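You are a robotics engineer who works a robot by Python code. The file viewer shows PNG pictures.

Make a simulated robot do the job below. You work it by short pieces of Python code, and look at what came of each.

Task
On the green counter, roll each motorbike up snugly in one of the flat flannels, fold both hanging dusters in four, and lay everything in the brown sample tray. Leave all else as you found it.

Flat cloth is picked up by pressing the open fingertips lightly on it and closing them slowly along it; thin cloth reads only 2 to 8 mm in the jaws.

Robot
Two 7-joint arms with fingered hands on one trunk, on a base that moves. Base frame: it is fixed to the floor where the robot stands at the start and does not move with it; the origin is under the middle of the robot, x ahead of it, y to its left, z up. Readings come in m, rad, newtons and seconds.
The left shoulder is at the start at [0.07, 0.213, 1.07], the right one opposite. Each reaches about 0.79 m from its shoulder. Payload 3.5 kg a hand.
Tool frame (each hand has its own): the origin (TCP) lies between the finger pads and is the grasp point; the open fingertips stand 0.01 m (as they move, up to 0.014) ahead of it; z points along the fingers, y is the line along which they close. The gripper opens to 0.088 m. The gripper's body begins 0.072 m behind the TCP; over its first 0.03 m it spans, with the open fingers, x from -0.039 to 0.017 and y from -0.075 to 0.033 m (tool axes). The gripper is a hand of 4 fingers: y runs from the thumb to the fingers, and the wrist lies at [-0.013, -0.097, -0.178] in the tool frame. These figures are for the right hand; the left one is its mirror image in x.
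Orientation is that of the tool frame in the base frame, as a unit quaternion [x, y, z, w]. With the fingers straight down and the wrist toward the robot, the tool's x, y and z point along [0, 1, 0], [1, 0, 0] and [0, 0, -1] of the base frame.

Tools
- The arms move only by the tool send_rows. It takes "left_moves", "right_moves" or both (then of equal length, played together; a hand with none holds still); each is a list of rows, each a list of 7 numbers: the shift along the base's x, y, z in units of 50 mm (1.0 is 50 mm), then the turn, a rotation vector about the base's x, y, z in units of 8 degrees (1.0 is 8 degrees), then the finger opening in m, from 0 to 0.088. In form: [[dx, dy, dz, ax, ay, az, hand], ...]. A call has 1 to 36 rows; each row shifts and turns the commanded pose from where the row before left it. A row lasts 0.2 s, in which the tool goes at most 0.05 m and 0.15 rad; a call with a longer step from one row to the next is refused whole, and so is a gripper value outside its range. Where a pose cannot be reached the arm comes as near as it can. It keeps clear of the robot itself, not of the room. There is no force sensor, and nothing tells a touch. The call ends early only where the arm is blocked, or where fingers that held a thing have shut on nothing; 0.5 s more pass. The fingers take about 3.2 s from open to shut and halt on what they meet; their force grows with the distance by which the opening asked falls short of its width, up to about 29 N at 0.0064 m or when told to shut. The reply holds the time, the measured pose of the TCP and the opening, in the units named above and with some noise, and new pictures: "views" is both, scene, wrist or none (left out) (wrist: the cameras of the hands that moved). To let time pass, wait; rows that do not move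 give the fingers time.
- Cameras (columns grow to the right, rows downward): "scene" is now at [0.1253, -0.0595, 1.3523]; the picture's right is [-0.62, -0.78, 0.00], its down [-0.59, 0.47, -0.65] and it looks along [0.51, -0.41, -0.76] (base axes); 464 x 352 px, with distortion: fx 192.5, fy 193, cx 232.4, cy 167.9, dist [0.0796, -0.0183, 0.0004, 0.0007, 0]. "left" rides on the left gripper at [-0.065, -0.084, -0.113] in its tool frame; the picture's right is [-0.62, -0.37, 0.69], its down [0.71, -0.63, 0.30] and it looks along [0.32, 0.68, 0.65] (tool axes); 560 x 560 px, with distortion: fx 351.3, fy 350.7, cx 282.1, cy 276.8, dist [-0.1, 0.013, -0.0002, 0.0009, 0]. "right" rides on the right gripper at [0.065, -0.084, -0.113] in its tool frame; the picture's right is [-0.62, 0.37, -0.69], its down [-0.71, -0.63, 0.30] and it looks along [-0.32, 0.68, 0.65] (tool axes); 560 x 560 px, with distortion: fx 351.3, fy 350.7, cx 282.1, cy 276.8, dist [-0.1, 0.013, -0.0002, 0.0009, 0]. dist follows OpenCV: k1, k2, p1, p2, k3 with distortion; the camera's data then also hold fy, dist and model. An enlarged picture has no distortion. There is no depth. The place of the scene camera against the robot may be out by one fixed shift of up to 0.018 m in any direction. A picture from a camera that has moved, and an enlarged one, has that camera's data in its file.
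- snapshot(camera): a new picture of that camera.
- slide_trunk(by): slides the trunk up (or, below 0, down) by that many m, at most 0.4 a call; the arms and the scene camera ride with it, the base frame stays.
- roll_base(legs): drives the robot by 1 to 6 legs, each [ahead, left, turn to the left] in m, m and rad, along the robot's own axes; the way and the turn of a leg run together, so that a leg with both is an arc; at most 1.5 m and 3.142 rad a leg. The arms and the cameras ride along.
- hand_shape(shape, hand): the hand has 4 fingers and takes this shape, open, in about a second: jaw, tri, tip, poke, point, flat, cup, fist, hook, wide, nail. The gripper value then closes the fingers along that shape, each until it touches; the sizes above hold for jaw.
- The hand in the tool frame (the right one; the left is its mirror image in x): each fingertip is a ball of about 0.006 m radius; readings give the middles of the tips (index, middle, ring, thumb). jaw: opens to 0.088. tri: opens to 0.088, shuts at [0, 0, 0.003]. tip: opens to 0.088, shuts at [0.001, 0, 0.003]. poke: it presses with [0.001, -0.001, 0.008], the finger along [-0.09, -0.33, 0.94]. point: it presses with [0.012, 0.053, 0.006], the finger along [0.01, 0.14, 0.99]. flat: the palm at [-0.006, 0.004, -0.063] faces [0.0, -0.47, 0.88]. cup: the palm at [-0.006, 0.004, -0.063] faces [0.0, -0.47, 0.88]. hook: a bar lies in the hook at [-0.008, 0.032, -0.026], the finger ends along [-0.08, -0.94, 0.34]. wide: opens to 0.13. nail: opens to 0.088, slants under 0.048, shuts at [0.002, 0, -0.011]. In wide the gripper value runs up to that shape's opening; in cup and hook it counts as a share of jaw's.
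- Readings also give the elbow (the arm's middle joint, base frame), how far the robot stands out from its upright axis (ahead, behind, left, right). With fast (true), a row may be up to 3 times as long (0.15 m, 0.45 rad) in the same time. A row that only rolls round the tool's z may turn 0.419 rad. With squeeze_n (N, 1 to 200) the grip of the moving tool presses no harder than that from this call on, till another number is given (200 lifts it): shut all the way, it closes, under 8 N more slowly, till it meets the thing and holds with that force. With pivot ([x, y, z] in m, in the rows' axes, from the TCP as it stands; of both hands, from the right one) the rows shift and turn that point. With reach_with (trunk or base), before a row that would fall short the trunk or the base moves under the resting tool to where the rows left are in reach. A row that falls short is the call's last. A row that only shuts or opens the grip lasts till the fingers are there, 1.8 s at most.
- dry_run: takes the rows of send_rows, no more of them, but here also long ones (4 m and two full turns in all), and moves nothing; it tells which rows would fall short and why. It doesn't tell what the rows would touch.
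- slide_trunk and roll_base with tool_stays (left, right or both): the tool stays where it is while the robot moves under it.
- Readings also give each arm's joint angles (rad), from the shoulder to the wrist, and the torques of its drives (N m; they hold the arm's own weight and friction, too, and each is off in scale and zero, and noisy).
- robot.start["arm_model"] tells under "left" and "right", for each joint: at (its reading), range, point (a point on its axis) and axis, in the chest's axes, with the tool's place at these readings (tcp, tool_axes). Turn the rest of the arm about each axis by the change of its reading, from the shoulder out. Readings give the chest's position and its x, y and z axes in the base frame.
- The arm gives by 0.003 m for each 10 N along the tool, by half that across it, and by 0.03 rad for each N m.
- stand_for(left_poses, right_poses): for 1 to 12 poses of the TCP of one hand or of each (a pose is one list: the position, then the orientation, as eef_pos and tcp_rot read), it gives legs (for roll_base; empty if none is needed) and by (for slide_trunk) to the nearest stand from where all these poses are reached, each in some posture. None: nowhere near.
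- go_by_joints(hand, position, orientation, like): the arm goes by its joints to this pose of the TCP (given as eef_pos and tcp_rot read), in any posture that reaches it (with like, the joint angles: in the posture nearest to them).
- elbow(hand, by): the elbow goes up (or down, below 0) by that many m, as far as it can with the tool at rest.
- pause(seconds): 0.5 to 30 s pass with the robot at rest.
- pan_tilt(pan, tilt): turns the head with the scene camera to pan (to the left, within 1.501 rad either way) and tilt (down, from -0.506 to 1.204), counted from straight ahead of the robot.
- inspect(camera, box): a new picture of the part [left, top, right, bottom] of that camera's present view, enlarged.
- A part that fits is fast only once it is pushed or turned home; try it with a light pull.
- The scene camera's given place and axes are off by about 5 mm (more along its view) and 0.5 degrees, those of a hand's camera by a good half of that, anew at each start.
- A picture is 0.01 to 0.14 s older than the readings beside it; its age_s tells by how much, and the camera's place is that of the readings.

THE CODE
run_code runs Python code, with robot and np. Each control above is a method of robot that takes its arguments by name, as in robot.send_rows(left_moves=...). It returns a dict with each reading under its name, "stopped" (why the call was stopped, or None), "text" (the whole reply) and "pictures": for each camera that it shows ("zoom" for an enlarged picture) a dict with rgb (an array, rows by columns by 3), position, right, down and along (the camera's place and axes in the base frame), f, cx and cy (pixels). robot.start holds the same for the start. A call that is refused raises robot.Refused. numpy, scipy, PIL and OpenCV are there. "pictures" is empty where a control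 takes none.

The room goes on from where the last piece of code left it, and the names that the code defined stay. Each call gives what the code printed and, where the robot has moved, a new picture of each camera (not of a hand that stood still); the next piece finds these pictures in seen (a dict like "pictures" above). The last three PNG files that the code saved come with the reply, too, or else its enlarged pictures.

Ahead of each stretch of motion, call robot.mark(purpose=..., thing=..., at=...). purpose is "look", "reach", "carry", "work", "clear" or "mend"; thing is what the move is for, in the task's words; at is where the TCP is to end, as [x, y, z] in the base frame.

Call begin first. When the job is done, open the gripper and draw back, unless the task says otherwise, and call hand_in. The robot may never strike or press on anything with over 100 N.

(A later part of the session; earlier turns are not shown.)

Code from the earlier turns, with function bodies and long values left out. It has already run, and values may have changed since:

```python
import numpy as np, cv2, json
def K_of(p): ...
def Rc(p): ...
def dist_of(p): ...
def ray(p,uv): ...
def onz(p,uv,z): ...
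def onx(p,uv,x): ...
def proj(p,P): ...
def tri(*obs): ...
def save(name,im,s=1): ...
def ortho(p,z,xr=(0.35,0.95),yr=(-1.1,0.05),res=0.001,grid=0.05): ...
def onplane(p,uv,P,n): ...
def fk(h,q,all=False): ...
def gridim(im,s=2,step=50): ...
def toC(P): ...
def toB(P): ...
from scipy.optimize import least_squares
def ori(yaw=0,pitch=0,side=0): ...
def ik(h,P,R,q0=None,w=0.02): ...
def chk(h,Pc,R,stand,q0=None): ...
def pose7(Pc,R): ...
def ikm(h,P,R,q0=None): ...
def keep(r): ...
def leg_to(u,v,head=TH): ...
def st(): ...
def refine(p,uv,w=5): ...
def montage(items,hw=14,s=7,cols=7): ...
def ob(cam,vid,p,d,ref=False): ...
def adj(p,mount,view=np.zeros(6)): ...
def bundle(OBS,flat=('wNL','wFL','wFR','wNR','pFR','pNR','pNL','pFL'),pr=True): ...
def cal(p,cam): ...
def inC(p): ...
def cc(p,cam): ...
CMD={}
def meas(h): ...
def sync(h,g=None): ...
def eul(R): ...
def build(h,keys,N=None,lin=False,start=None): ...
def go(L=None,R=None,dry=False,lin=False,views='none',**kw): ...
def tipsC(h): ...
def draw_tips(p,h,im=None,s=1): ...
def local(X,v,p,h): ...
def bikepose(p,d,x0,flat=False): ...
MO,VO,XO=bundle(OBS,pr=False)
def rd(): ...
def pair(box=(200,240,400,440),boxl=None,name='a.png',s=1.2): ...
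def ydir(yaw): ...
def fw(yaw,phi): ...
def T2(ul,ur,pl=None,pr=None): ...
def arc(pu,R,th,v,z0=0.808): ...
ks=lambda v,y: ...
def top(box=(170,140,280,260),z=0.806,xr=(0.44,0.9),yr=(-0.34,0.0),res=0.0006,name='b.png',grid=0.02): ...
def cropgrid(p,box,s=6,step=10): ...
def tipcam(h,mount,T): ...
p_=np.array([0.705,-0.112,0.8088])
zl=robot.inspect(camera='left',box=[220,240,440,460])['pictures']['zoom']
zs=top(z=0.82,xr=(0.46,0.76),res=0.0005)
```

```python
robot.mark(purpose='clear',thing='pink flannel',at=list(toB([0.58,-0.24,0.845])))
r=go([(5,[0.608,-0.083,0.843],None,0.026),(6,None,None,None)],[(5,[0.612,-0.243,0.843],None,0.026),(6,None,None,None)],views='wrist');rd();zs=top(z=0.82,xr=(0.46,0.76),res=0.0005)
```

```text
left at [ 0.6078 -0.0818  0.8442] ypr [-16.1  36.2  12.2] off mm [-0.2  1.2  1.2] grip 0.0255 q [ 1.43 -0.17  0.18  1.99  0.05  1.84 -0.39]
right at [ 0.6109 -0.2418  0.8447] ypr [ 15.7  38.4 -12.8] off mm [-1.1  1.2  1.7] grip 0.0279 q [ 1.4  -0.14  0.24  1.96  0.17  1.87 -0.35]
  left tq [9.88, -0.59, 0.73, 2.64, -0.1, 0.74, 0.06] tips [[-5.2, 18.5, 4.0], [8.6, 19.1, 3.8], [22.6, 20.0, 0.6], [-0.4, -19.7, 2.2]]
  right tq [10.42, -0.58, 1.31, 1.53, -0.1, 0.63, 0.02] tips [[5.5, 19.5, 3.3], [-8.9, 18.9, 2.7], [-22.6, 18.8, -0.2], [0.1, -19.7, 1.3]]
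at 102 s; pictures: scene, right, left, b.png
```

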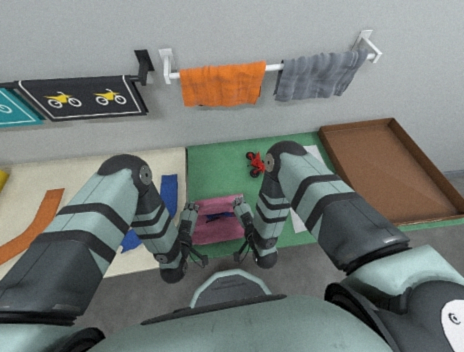

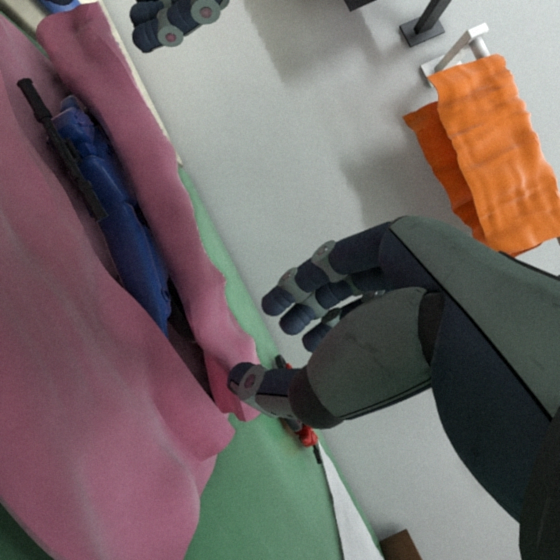

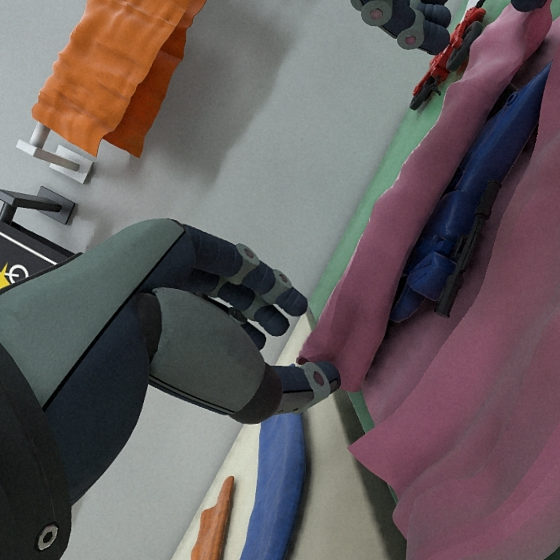

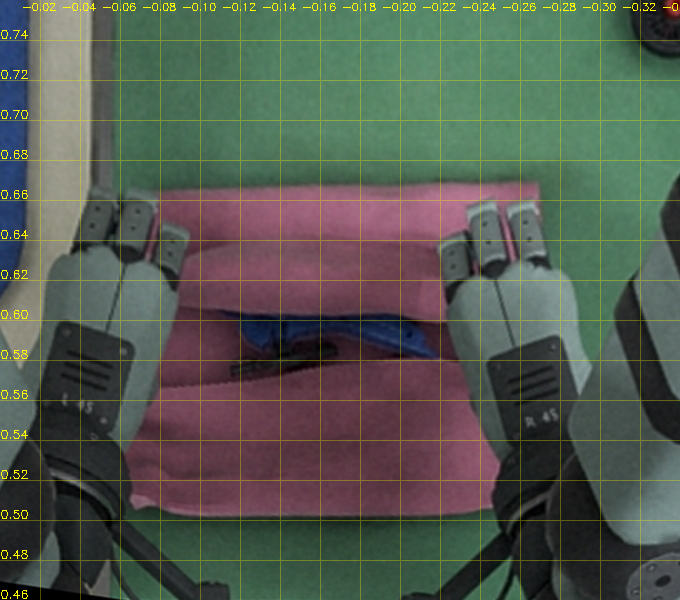

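```python
st(); print(CMD)
zl=robot.inspect(camera='left',box=[260,0,559,420])['pictures']['zoom']
zr=robot.inspect(camera='right',box=[0,0,300,440])['pictures']['zoom']
zs=robot.inspect(camera='scene',box=[182,188,252,241])['pictures']['zoom']
save('a.png',gridim(zl['rgb'],1.4));save('b.png',gridim(zr['rgb'],1.4));save('c.png',gridim(zs['rgb'],2))
```

```text
left C [ 0.6078 -0.0818  0.8442] yaw/side/pitch [-16.1  12.2  36.2] grip 0.0255 q [ 1.43 -0.17  0.18  1.99  0.05  1.84 -0.39] elb [ 0.57 -0.01  1.19]
right C [ 0.6109 -0.2418  0.8447] yaw/side/pitch [ 15.7 -12.8  38.4] grip 0.0279 q [ 1.4  -0.14  0.24  1.96  0.17  1.87 -0.35] elb [ 0.56 -0.33  1.18]
t 102.2 chest [ 0.2157 -0.1653  1.2603] base [0.1966, -0.1859, -0.101] out [0.43, 0.26, 0.27, 0.27]
{'left': [array([ 0.608, -0.083,  0.843]), array([[ 0.2695,  0.7405,  0.6157],
       [ 0.9397, -0.342 ,  0.    ],
       [ 0.2106,  0.5785, -0.788 ]]), 0.026], 'right': [array([ 0.612, -0.243,  0.843]), array([[-0.262 ,  0.7198,  0.6428],
       [ 0.9397,  0.342 ,  0.    ],
       [-0.2198,  0.604 , -0.766 ]]), 0.026]}
at 102 s; pictures: a.png, b.png, c.png
```

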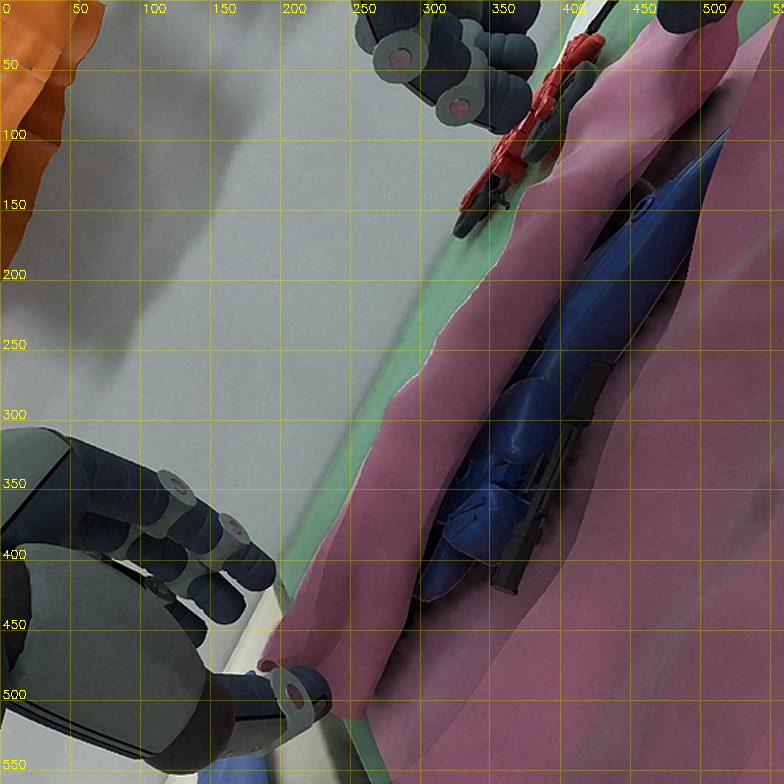

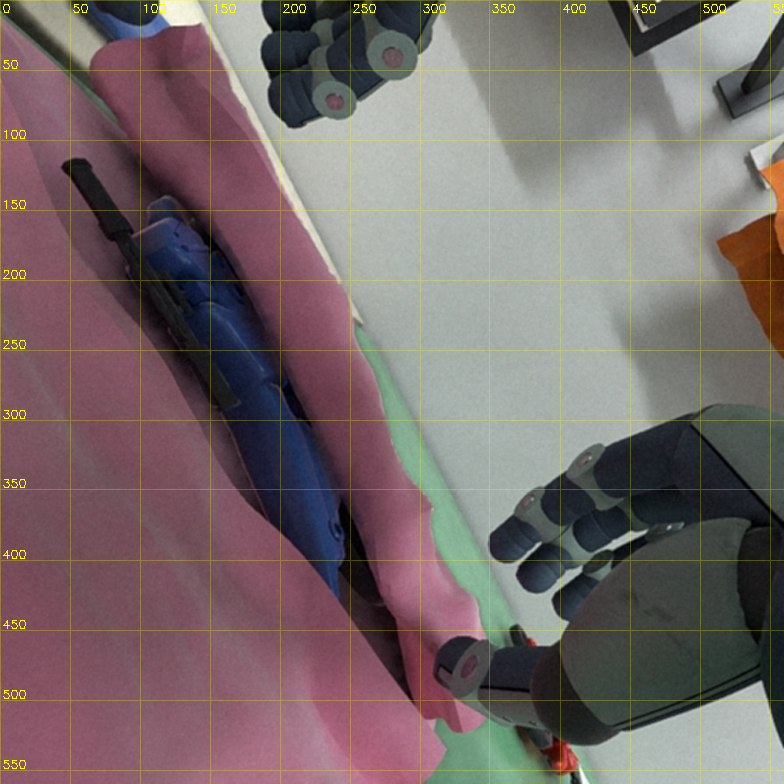

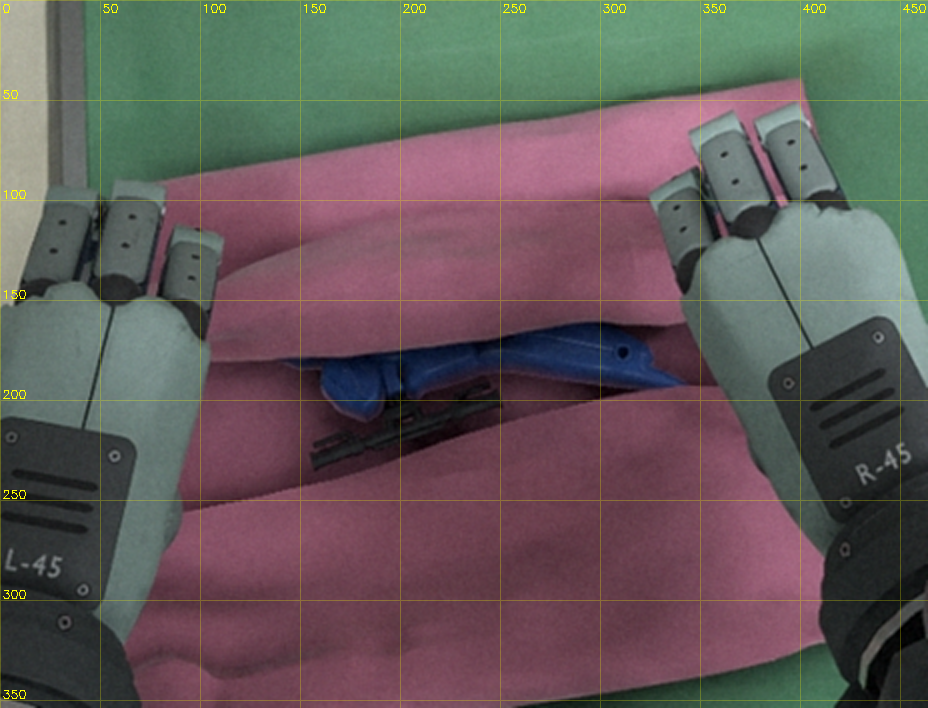

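```python
robot.mark(purpose='work',thing='pink flannel',at=list(toB([0.57,-0.22,0.834])))
Lk=[(3,[0.607,-0.086,0.868],fw(-22,-30),0.026),(9,[0.652,-0.108,0.862],(-30,5,0),0.0),(12,[0.654,-0.110,0.8335],None,None),(20,[0.572,-0.108,0.832],None,None)]
Rk=[(3,[0.611,-0.24,0.868],fw(22,-30),0.026),(9,[0.656,-0.222,0.862],(30,5,0),0.0),(12,[0.658,-0.220,0.835],None,None),(20,[0.574,-0.221,0.8335],None,None)]
go(Lk,Rk,dry=True)
```

```text
left max step 0.015 m 0.104 rad
right max step 0.015 m 0.103 rad
every row is in reach
left fingertips at the last pose, as now bent (base frame): [[0.572, -0.176, 0.83], [0.58, -0.164, 0.831], [0.588, -0.153, 0.834], [0.543, -0.149, 0.829]]
right fingertips at the last pose, as now bent (base frame): [[0.564, -0.261, 0.833], [0.57, -0.274, 0.833], [0.576, -0.287, 0.836], [0.531, -0.282, 0.83]]
at 102 s; pictures: scene
```

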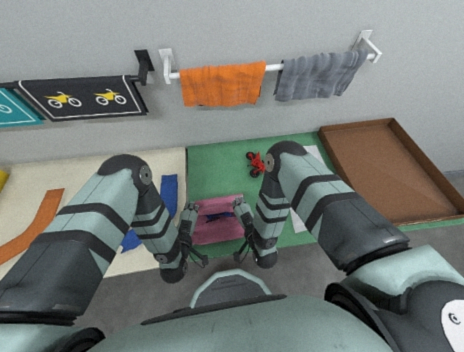

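```python
r=go(Lk,Rk,views='wrist',squeeze_n=9);rd()
zs=top(z=0.82,xr=(0.46,0.76),res=0.0005)
```

```text
left at [ 0.5719 -0.1064  0.833 ] ypr [-30.1   5.   -0.1] off mm [-0.1  1.6  1. ] grip 0.0 q [ 1.72 -0.15  0.14  2.13 -0.31  1.08 -0.62]
right at [ 0.573  -0.2201  0.8344] ypr [30.1  5.1 -0.3] off mm [-1.   0.9  0.9] grip 0.0 q [ 1.74 -0.19  0.16  2.13 -0.24  1.08 -0.54]
  left tq [10.53, 0.01, 0.42, 1.83, -0.58, 0.36, 0.02] tips [[-6.2, 1.6, 2.9], [9.1, 1.2, 3.2], [23.5, 1.7, 0.5], [1.0, -5.4, 1.3]]
  right tq [11.16, 0.11, 0.63, 0.68, -0.52, 0.29, 0.0] tips [[4.6, 3.0, 3.2], [-8.9, 0.0, 3.6], [-22.6, 1.9, -0.5], [0.1, -4.0, 2.2]]
at 107 s; pictures: scene, right, left, b.png
```

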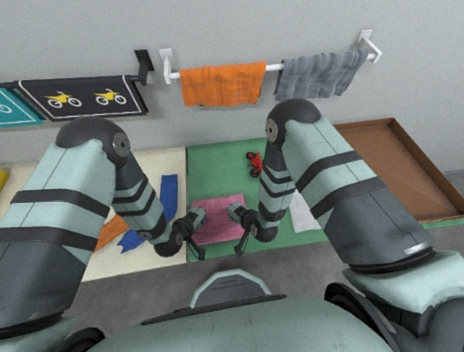

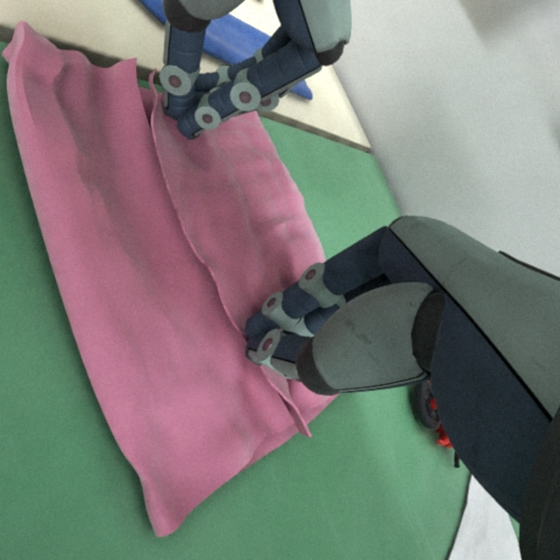

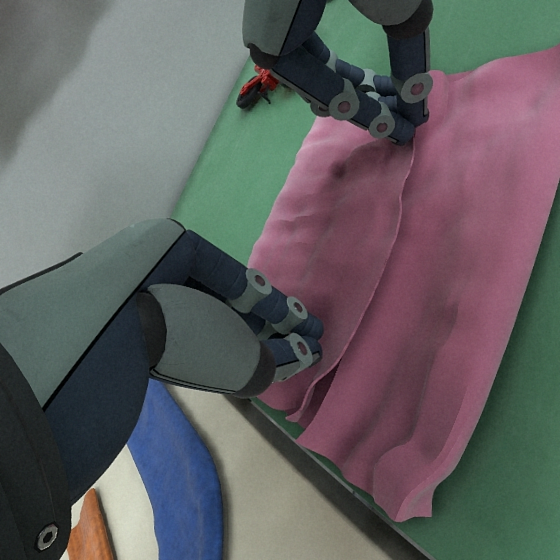

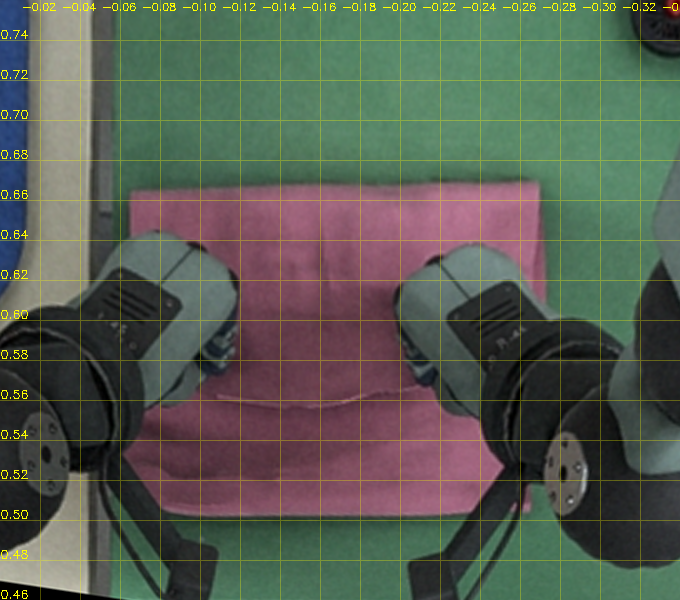

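```python
robot.mark(purpose='reach',thing='pink flannel',at=list(toB([0.53,-0.243,0.811])))
Lk=[(3,[0.56,-0.102,0.853],(-27,3,0),0.027),(8,[0.529,-0.089,0.842],(-20,0.3,0),None),(13,[0.529,-0.089,0.8115],None,None)]
Rk=[(3,[0.562,-0.227,0.853],(27,3,0),0.027),(8,[0.532,-0.242,0.842],(20,1.3,0),None),(13,[0.532,-0.242,0.812],None,None)]
r=go(Lk,Rk,views='none');rd()
zl,zr=pair((150,220,390,460))
```

```text
left at [ 0.5285 -0.0874  0.8126] ypr [-20.4   0.5  -0. ] off mm [-0.5  1.6  1.1] grip 0.0249 q [ 1.58 -0.02  0.38  2.18  0.3   1.2  -0.2 ]
right at [ 0.531  -0.2413  0.813 ] ypr [19.9  1.3 -0.2] off mm [-1.   0.7  1. ] grip 0.027 q [ 1.58 -0.04  0.4   2.17  0.39  1.2  -0.12]
  left tq [10.71, -0.4, 1.41, 2.64, -0.05, 0.56, 0.1] tips [[-5.3, 20.4, 3.7], [10.6, 19.0, 4.1], [22.6, 20.0, -0.1], [0.2, -21.1, 2.9]]
  right tq [10.48, -0.03, 1.83, 1.86, -0.04, 0.32, 0.0] tips [[5.0, 18.6, 2.1], [-8.6, 20.0, 3.0], [-23.1, 19.7, -0.3], [-0.4, -21.2, 3.2]]
at 110 s; pictures: scene, right, left, a.png
```

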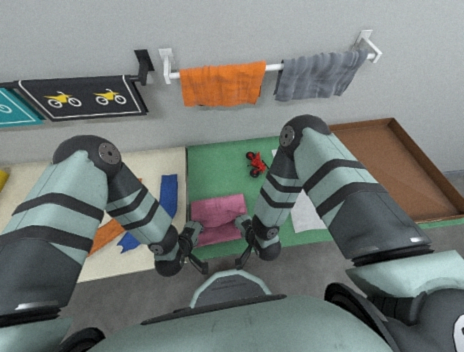

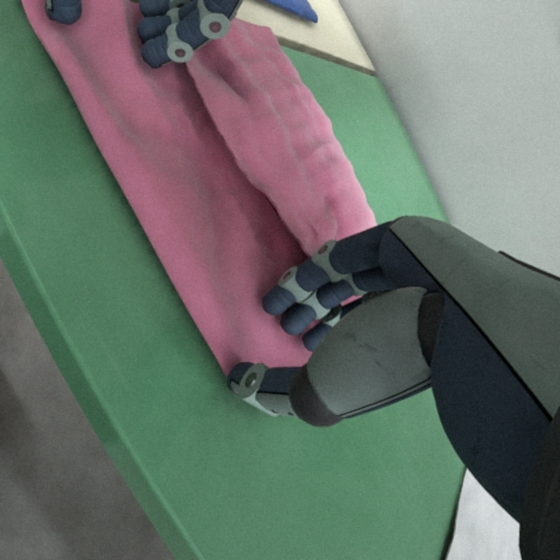

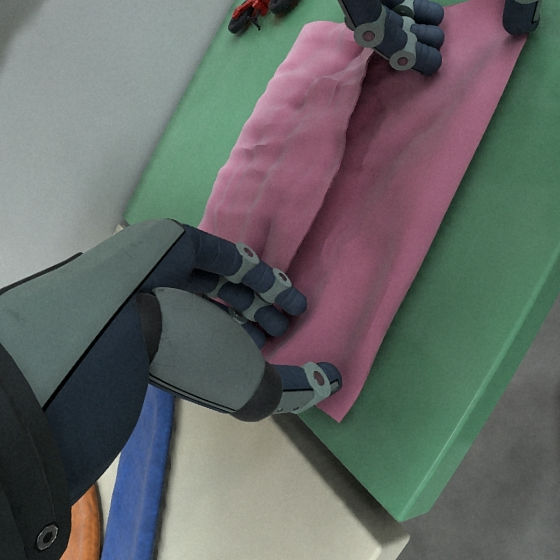

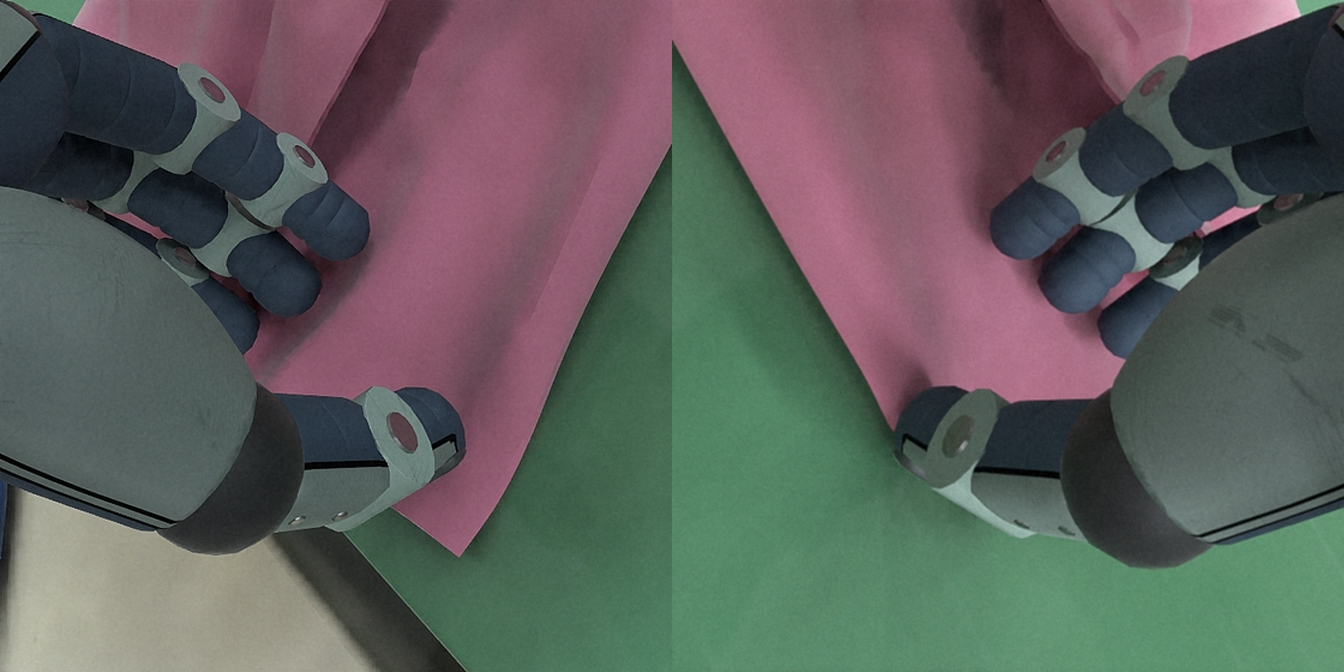

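```python
robot.mark(purpose='work',thing='pink flannel',at=list(toB([0.66,-0.243,0.85])))
pl_=np.array([0.529,-0.089,0.8100]);pr_=np.array([0.532,-0.242,0.8108])
r=go([(1,pl_,None,None),(6,pl_-0.010*ydir(-20),None,0.0),(9,None,None,None)],[(1,pr_,None,None),(6,pr_-0.008*ydir(20),None,0.0),(9,None,None,None)],lin=True,squeeze_n=9);rd()
zl,zr=pair((150,220,390,460))
```

```text
left at [ 0.519  -0.0839  0.8123] ypr [-20.4   0.6  -0.1] off mm [-0.6  1.6  2.3] grip 0.0 q [ 1.57 -0.02  0.36  2.2   0.29  1.23 -0.2 ]
right at [ 0.5242 -0.2432  0.814 ] ypr [19.9  1.5 -0.1] off mm [-0.3  1.6  3.2] grip 0.0 q [ 1.57 -0.04  0.4   2.18  0.4   1.23 -0.12]
  left tq [9.28, 0.37, 0.56, 3.29, 0.22, 0.02, 0.0] tips [[-5.8, 1.8, 3.0], [8.2, 0.4, 4.1], [24.2, -0.6, 2.1], [0.8, -1.0, 3.2]]
  right tq [8.9, 0.77, -0.03, 1.92, 0.3, -0.3, -0.1] tips [[4.5, 5.8, 3.8], [-10.4, 5.5, 4.5], [-23.0, -1.0, 0.5], [0.9, -6.3, 3.5]]
at 112 s; pictures: scene, right, left, a.png
```

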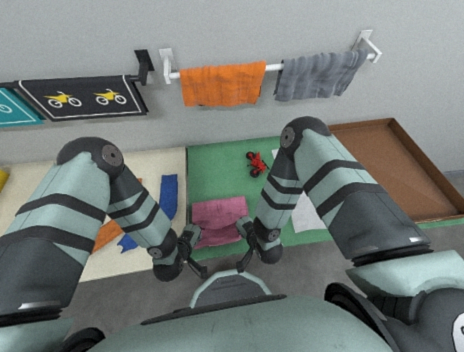

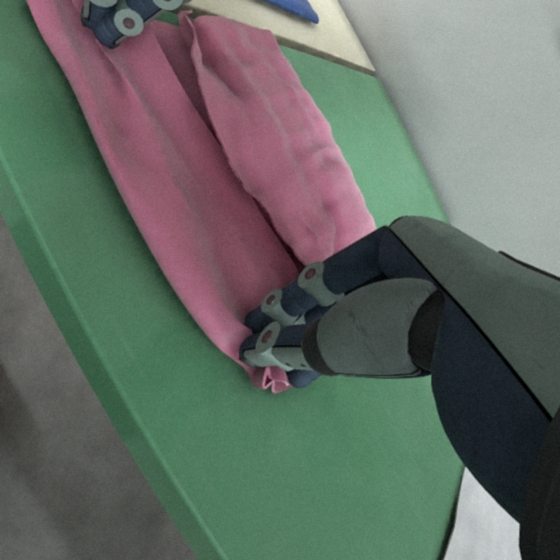

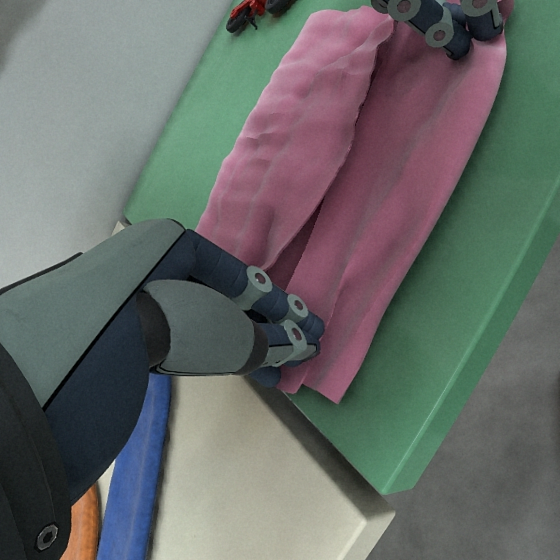

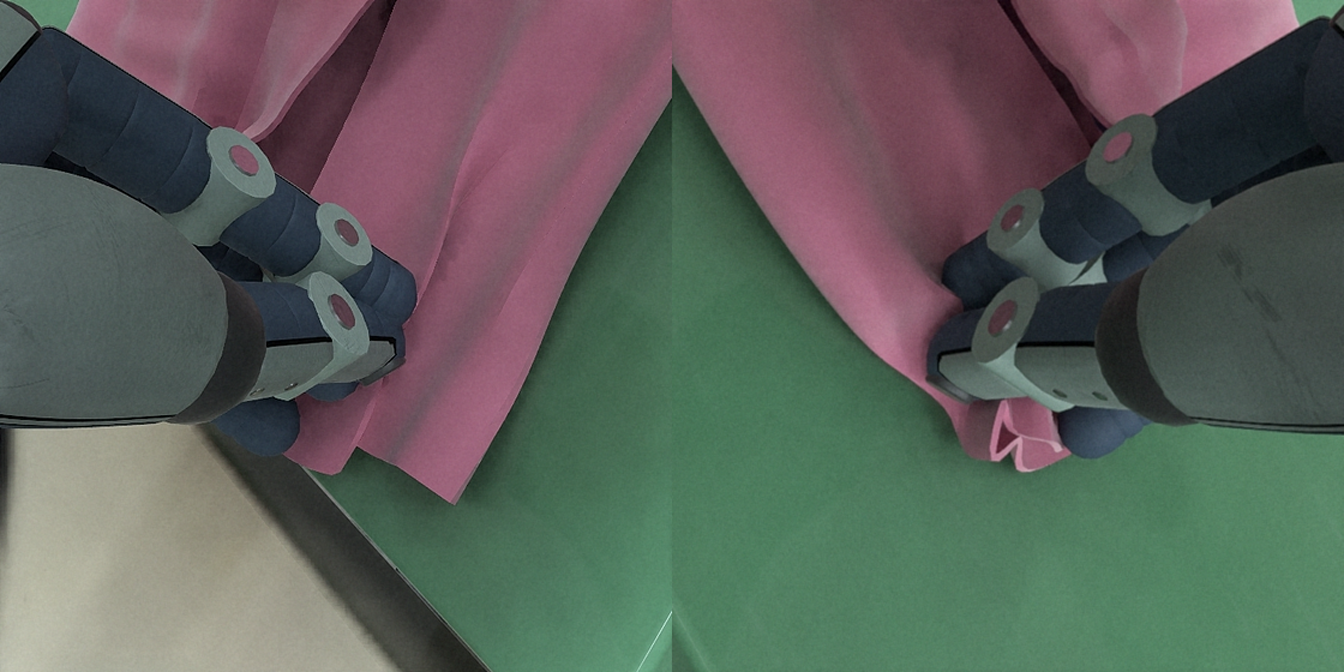

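```python
r=go([(4,CMD['left'][0]+[0.004,0,0.024],None,None)],[(4,CMD['right'][0]+[0.004,0,0.024],None,None)],views='wrist');rd()
zl,zr=pair((170,270,370,470))
```

```text
left at [ 0.5236 -0.0836  0.8354] ypr [-20.    0.4  -0.1] off mm [0.  2.  1.4] grip 0.0 q [ 1.6   0.1   0.5   2.26  0.47  1.22 -0.19]
right at [ 0.5276 -0.2434  0.8357] ypr [19.9  1.3 -0.2] off mm [-0.9  1.4  0.9] grip 0.0 q [ 1.59  0.07  0.52  2.25  0.56  1.22 -0.1 ]
  left tq [10.0, 0.35, 1.85, 3.28, -0.17, 0.51, 0.05] tips [[-4.8, 3.0, 4.0], [9.0, 1.4, 3.2], [23.6, 2.7, 0.8], [1.1, -3.6, 3.5]]
  right tq [10.72, 0.32, 2.34, 1.94, -0.17, 0.47, 0.03] tips [[7.5, 4.1, 3.7], [-9.2, 3.2, 3.2], [-23.0, -1.0, 0.5], [1.7, -3.7, 3.8]]
at 115 s; pictures: scene, right, left, a.png
```

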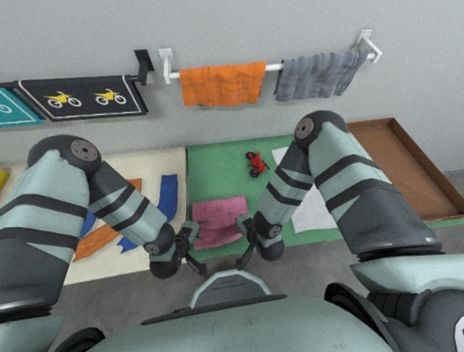

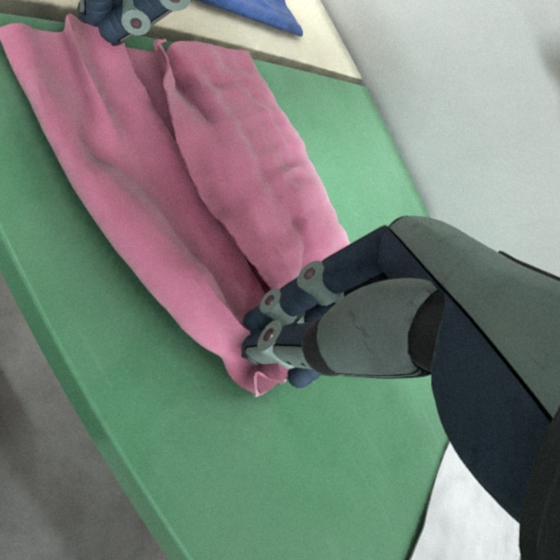

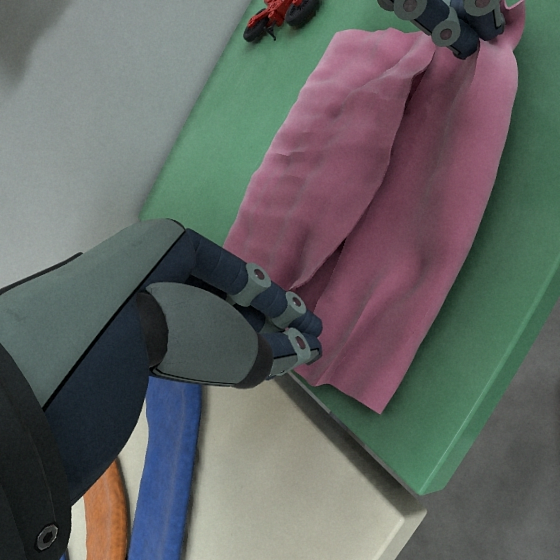

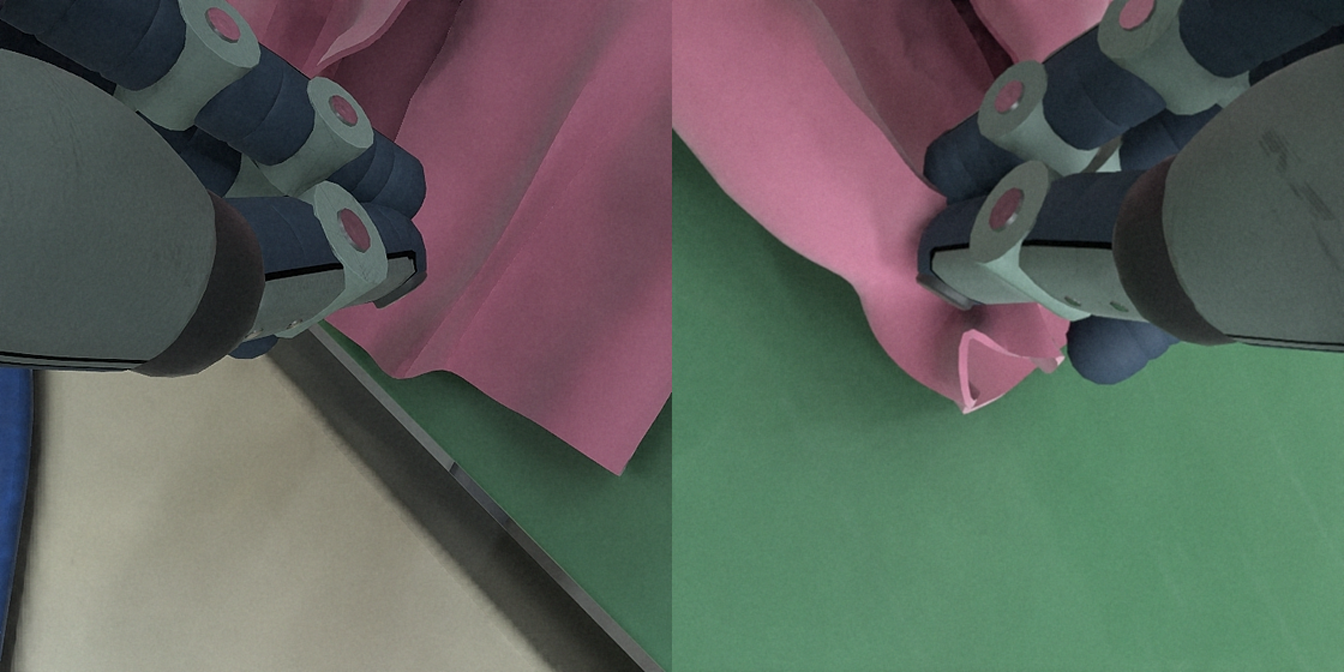

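```python
zs=robot.inspect(camera='scene',box=[182,190,258,250])['pictures']['zoom']
save('c.png',ortho(cc(zs,'scene'),0.812,xr=(0.46,0.70),yr=(-0.32,-0.02),res=0.0004,grid=0.02))
z1=robot.inspect(camera='right',box=[220,330,320,430])['pictures']['zoom']
z2=robot.inspect(camera='left',box=[400,0,550,150])['pictures']['zoom']
z3=robot.inspect(camera='right',box=[0,0,200,200])['pictures']['zoom']
save('a.png',np.hstack([z1['rgb'],z2['rgb']]));save('b.png',gridim(z3['rgb'],1.3))
```

```text
at 115 s; pictures: c.png, a.png, b.png
```

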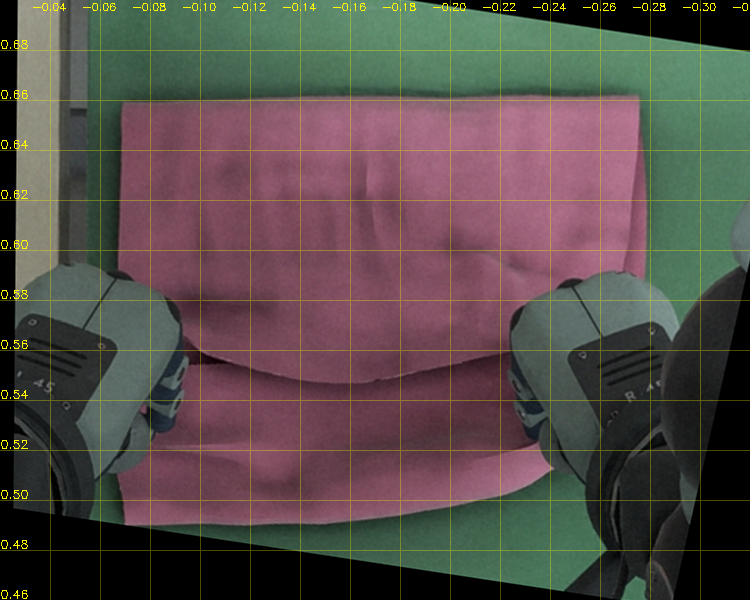

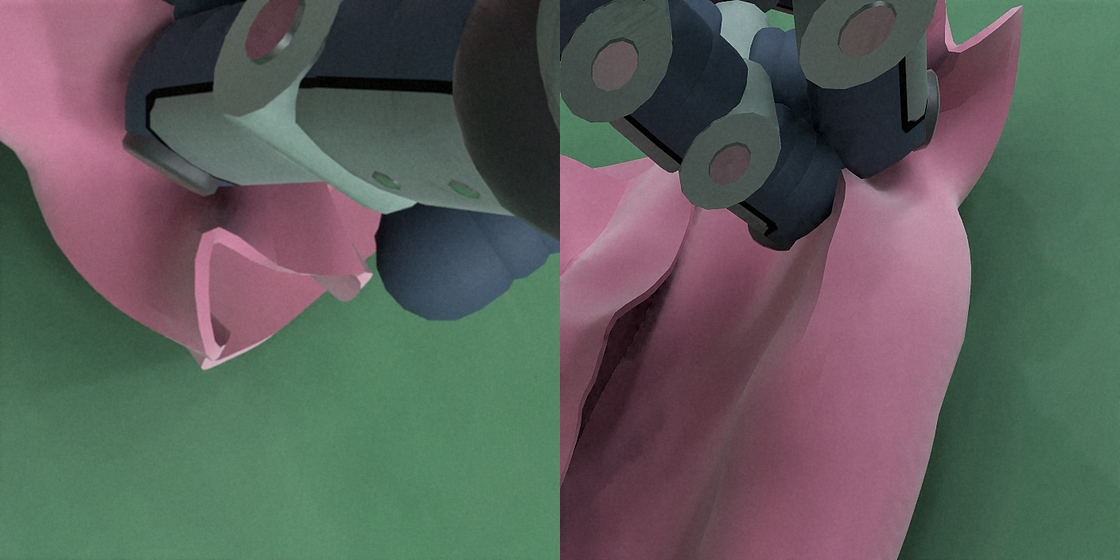

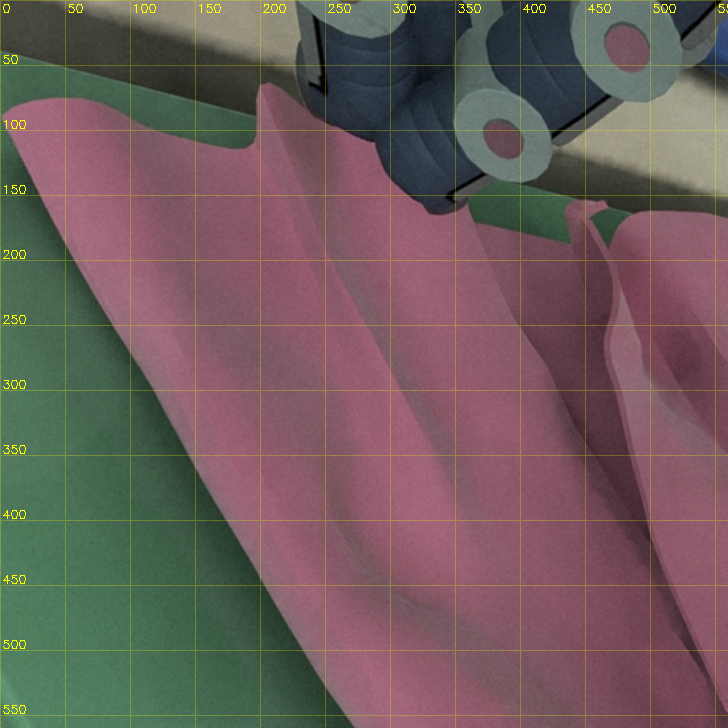

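```python
robot.mark(purpose='mend',thing='pink flannel',at=list(toB([0.522,-0.091,0.811])))
r=go([(4,[0.523,-0.091,0.832],(-14,1.2,0),0.025),(8,[0.522,-0.091,0.8108],None,None)],None,views='none');rd()
zl,zr=pair((170,250,390,470))
```

```text
left at [ 0.5222 -0.0885  0.8123] ypr [-14.2   1.3  -0.2] off mm [0.2 2.5 1.5] grip 0.0234 q [ 1.38  0.2   0.7   2.16  0.8   1.29 -0.05]
  left tq [10.09, -0.67, 2.38, 3.2, -0.1, 0.43, 0.05] tips [[-5.4, 18.8, 4.2], [8.8, 18.4, 2.5], [24.4, 19.0, 1.9], [0.0, -18.3, 2.7]]
  right tq [11.5, -0.43, 2.03, 2.24, -0.23, 0.33, -0.01] tips [[7.5, 4.1, 3.7], [-9.2, 3.2, 3.2], [-23.0, -1.0, 0.5], [1.7, -3.7, 3.8]]
at 117 s; pictures: scene, left, a.png
```

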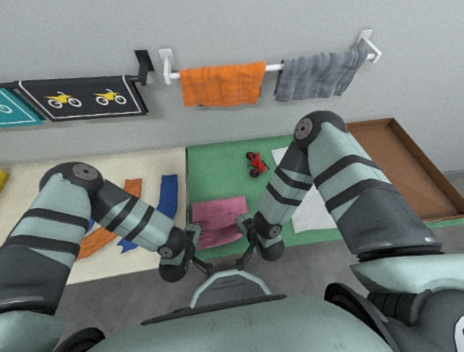

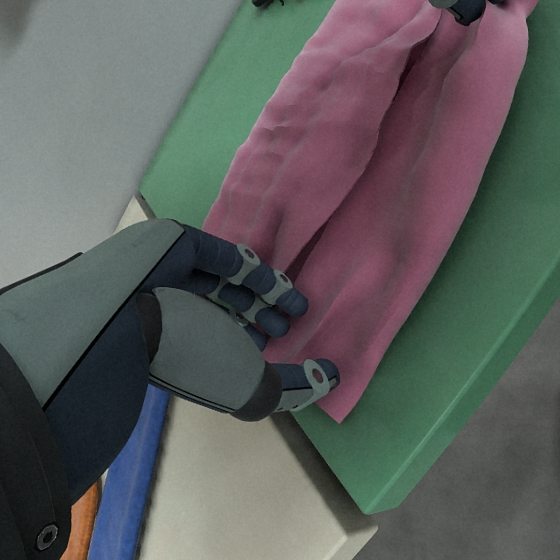

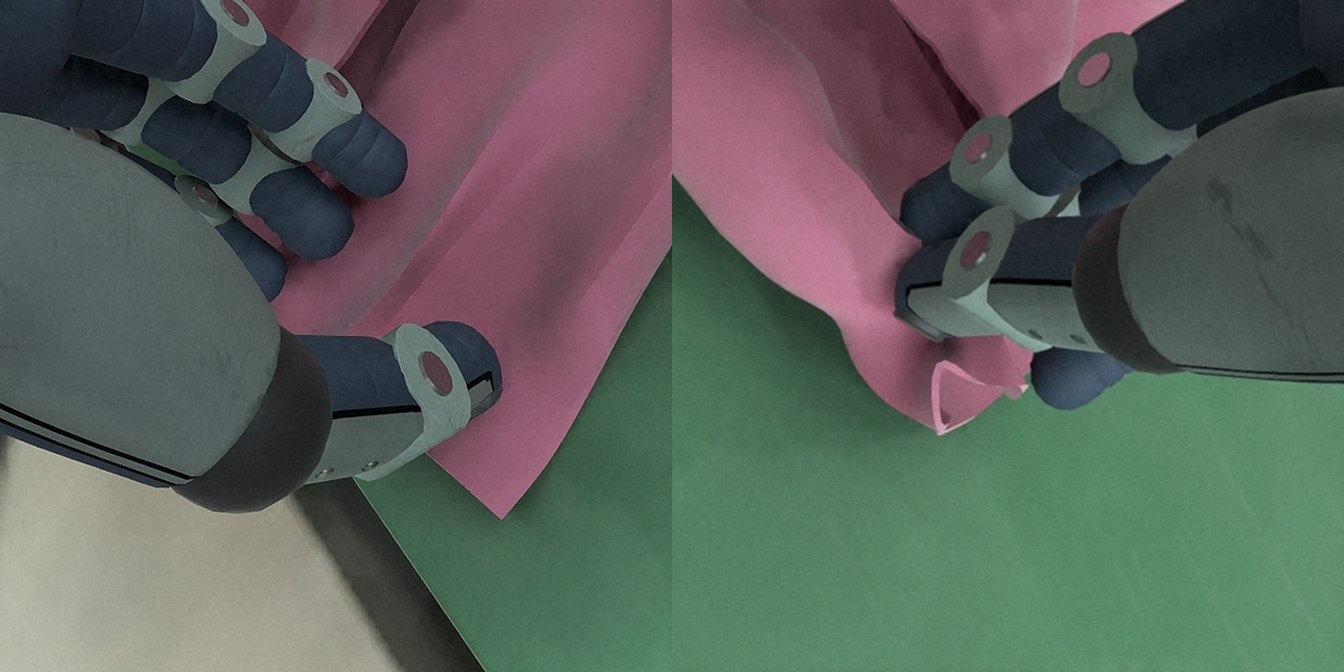

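```python
p_=np.array([0.522,-0.091,0.8098])
r=go([(1,p_,(-14,1.8,0),None),(5,p_-0.004*ydir(-14),None,0.0),(8,None,None,None)],None,lin=True,squeeze_n=9);rd()
zl=robot.inspect(camera='left',box=[220,260,420,460])['pictures']['zoom'];save('c.png',zl['rgb'],1)
robot.mark(purpose='work',thing='pink flannel',at=list(toB([0.66,-0.243,0.85])))
r=go([(6,[0.523,-0.09,0.856],(-18,0,0),None)],[(6,[0.535,-0.243,0.856],(20,0,0),None)],views='both');rd()
```

```text
left at [ 0.5186 -0.0882  0.8121] ypr [-14.2   1.7  -0.2] off mm [0.5 1.8 2.3] grip 0.0 q [ 1.36  0.21  0.7   2.17  0.81  1.32 -0.05]
  left tq [8.62, 0.01, 0.99, 3.21, 0.04, -0.25, 0.02] tips [[-4.7, 1.7, 3.5], [8.7, 3.2, 4.6], [22.5, -0.9, 0.3], [0.9, -9.8, 2.9]]
  right tq [10.87, -0.11, 2.16, 1.64, -0.17, 0.34, 0.01] tips [[8.0, 4.4, 4.4], [-9.2, 3.2, 3.2], [-23.0, -1.0, 0.5], [1.7, -3.7, 3.8]]
left at [ 0.5236 -0.088   0.8566] ypr [-18.3   0.2  -0.1] off mm [0.6 2.  0.6] grip 0.0 q [ 1.36  0.38  0.96  2.3   1.11  1.25 -0.06]
right at [ 0.5343 -0.2421  0.8568] ypr [19.9 -0.1 -0.1] off mm [-0.7  0.9  0.8] grip 0.0 q [ 1.64  0.12  0.61  2.29  0.69  1.15 -0.05]
  left tq [9.87, -0.55, 2.82, 3.72, -0.11, 0.42, 0.01] tips [[-4.7, 1.7, 3.5], [8.7, 3.2, 4.6], [23.6, -1.8, -0.5], [0.9, -9.8, 2.9]]
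  right tq [10.72, -0.52, 2.59, 1.82, -0.1, 0.41, 0.0] tips [[8.0, 4.4, 4.4], [-9.2, 3.2, 3.2], [-23.0, -1.0, 0.5], [1.7, -3.7, 3.8]]
at 123 s; pictures: scene, right, left, c.png
```

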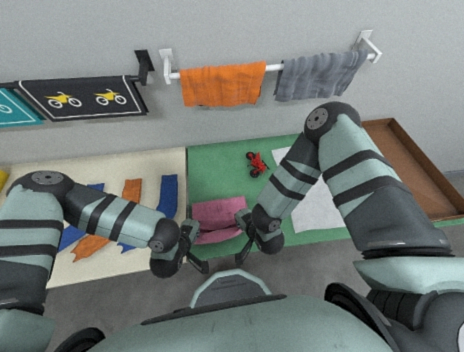

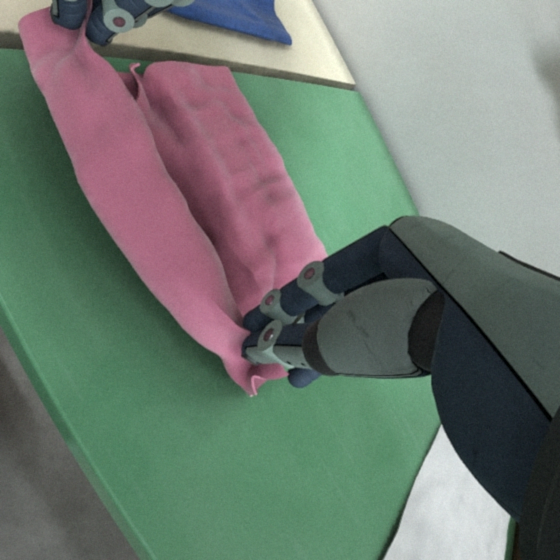

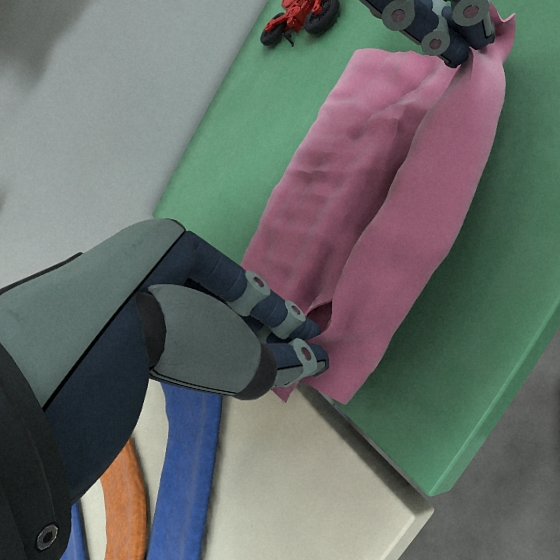

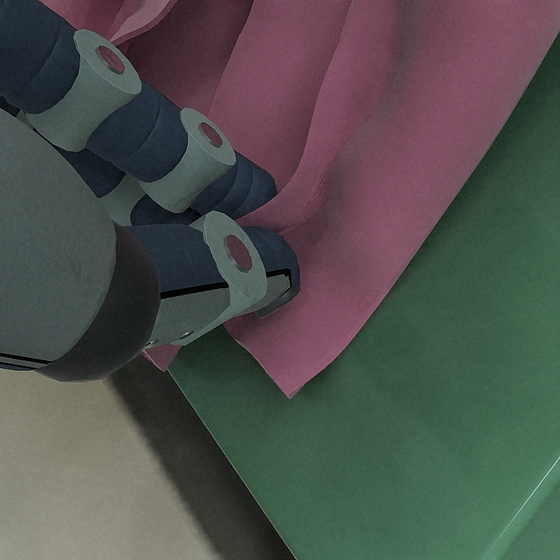

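```python
zs=robot.inspect(camera='scene',box=[175,185,265,255])['pictures']['zoom']
save('c.png',ortho(cc(zs,'scene'),0.812,xr=(0.46,0.70),yr=(-0.32,-0.02),res=0.0004,grid=0.02))
z1=robot.inspect(camera='right',box=[200,310,320,430])['pictures']['zoom']
z2=robot.inspect(camera='left',box=[250,290,390,430])['pictures']['zoom']
z3=robot.inspect(camera='right',box=[0,0,200,200])['pictures']['zoom']
save('a.png',np.hstack([z2['rgb'],z1['rgb']]));save('b.png',z3['rgb'],1.1)
```

```text
at 123 s; pictures: c.png, a.png, b.png
```

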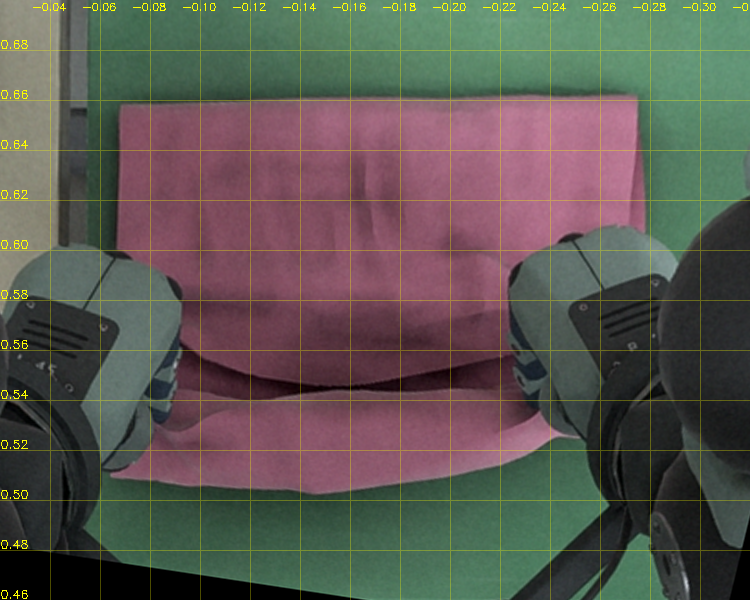

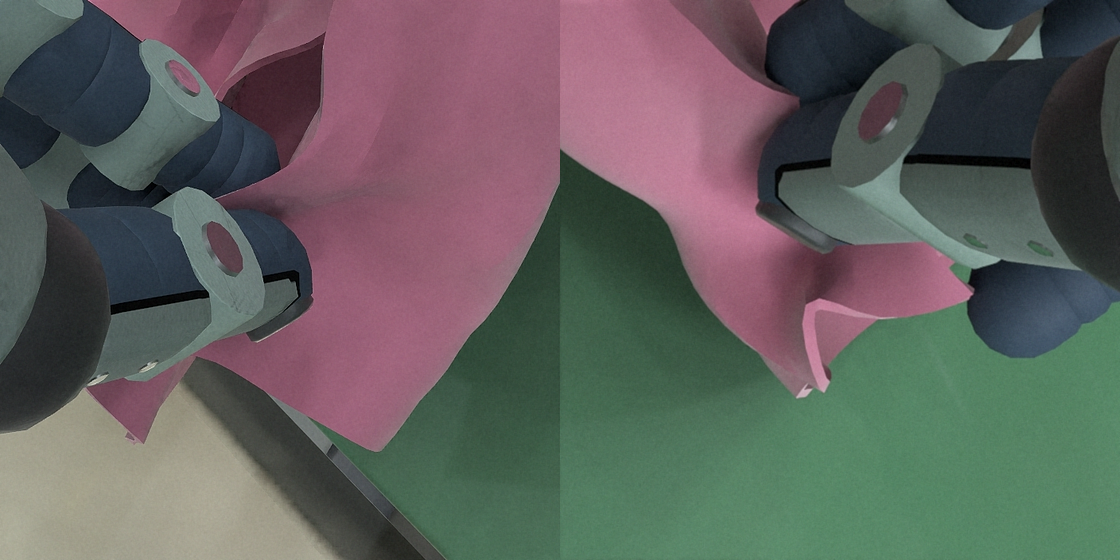

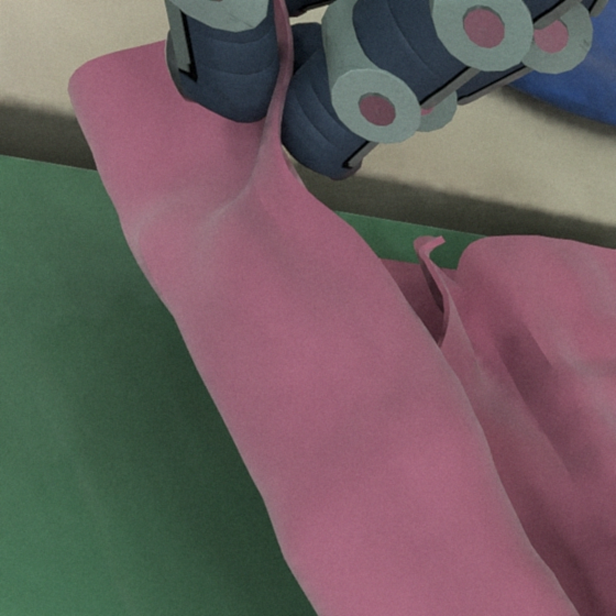

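```python
r=go([(4,[0.535,-0.089,0.892],None,None),(8,[0.572,-0.088,0.915],fw(-18,8),None)],[(4,[0.543,-0.243,0.874],None,None),(8,[0.565,-0.243,0.885],fw(20,8),None)],views='both');rd()
zs=top(z=0.812,xr=(0.46,0.76),res=0.0005)
```

```text
left at [ 0.5712 -0.087   0.9169] ypr [-18.1  -7.8  -2.7] off mm [-0.8  1.   1.9] grip 0.0 q [ 1.61  0.52  1.12  2.31  1.06  0.76 -0.22]
right at [ 0.5637 -0.2412  0.8859] ypr [19.7 -7.6  2.7] off mm [-1.3  1.8  0.9] grip 0.0 q [ 1.82  0.26  0.67  2.26  0.58  0.78 -0.22]
  left tq [10.47, -0.52, 3.72, 1.94, -0.05, 0.48, 0.09] tips [[-4.7, 1.7, 3.5], [8.7, 3.2, 4.6], [23.6, -1.8, -0.5], [0.9, -9.8, 2.9]]
  right tq [11.43, 0.42, 2.87, 0.9, -0.15, 0.36, 0.02] tips [[8.0, 4.4, 4.4], [-9.2, 3.2, 3.2], [-23.0, -1.0, 0.5], [1.7, -3.7, 3.8]]
at 125 s; pictures: scene, right, left, b.png
```

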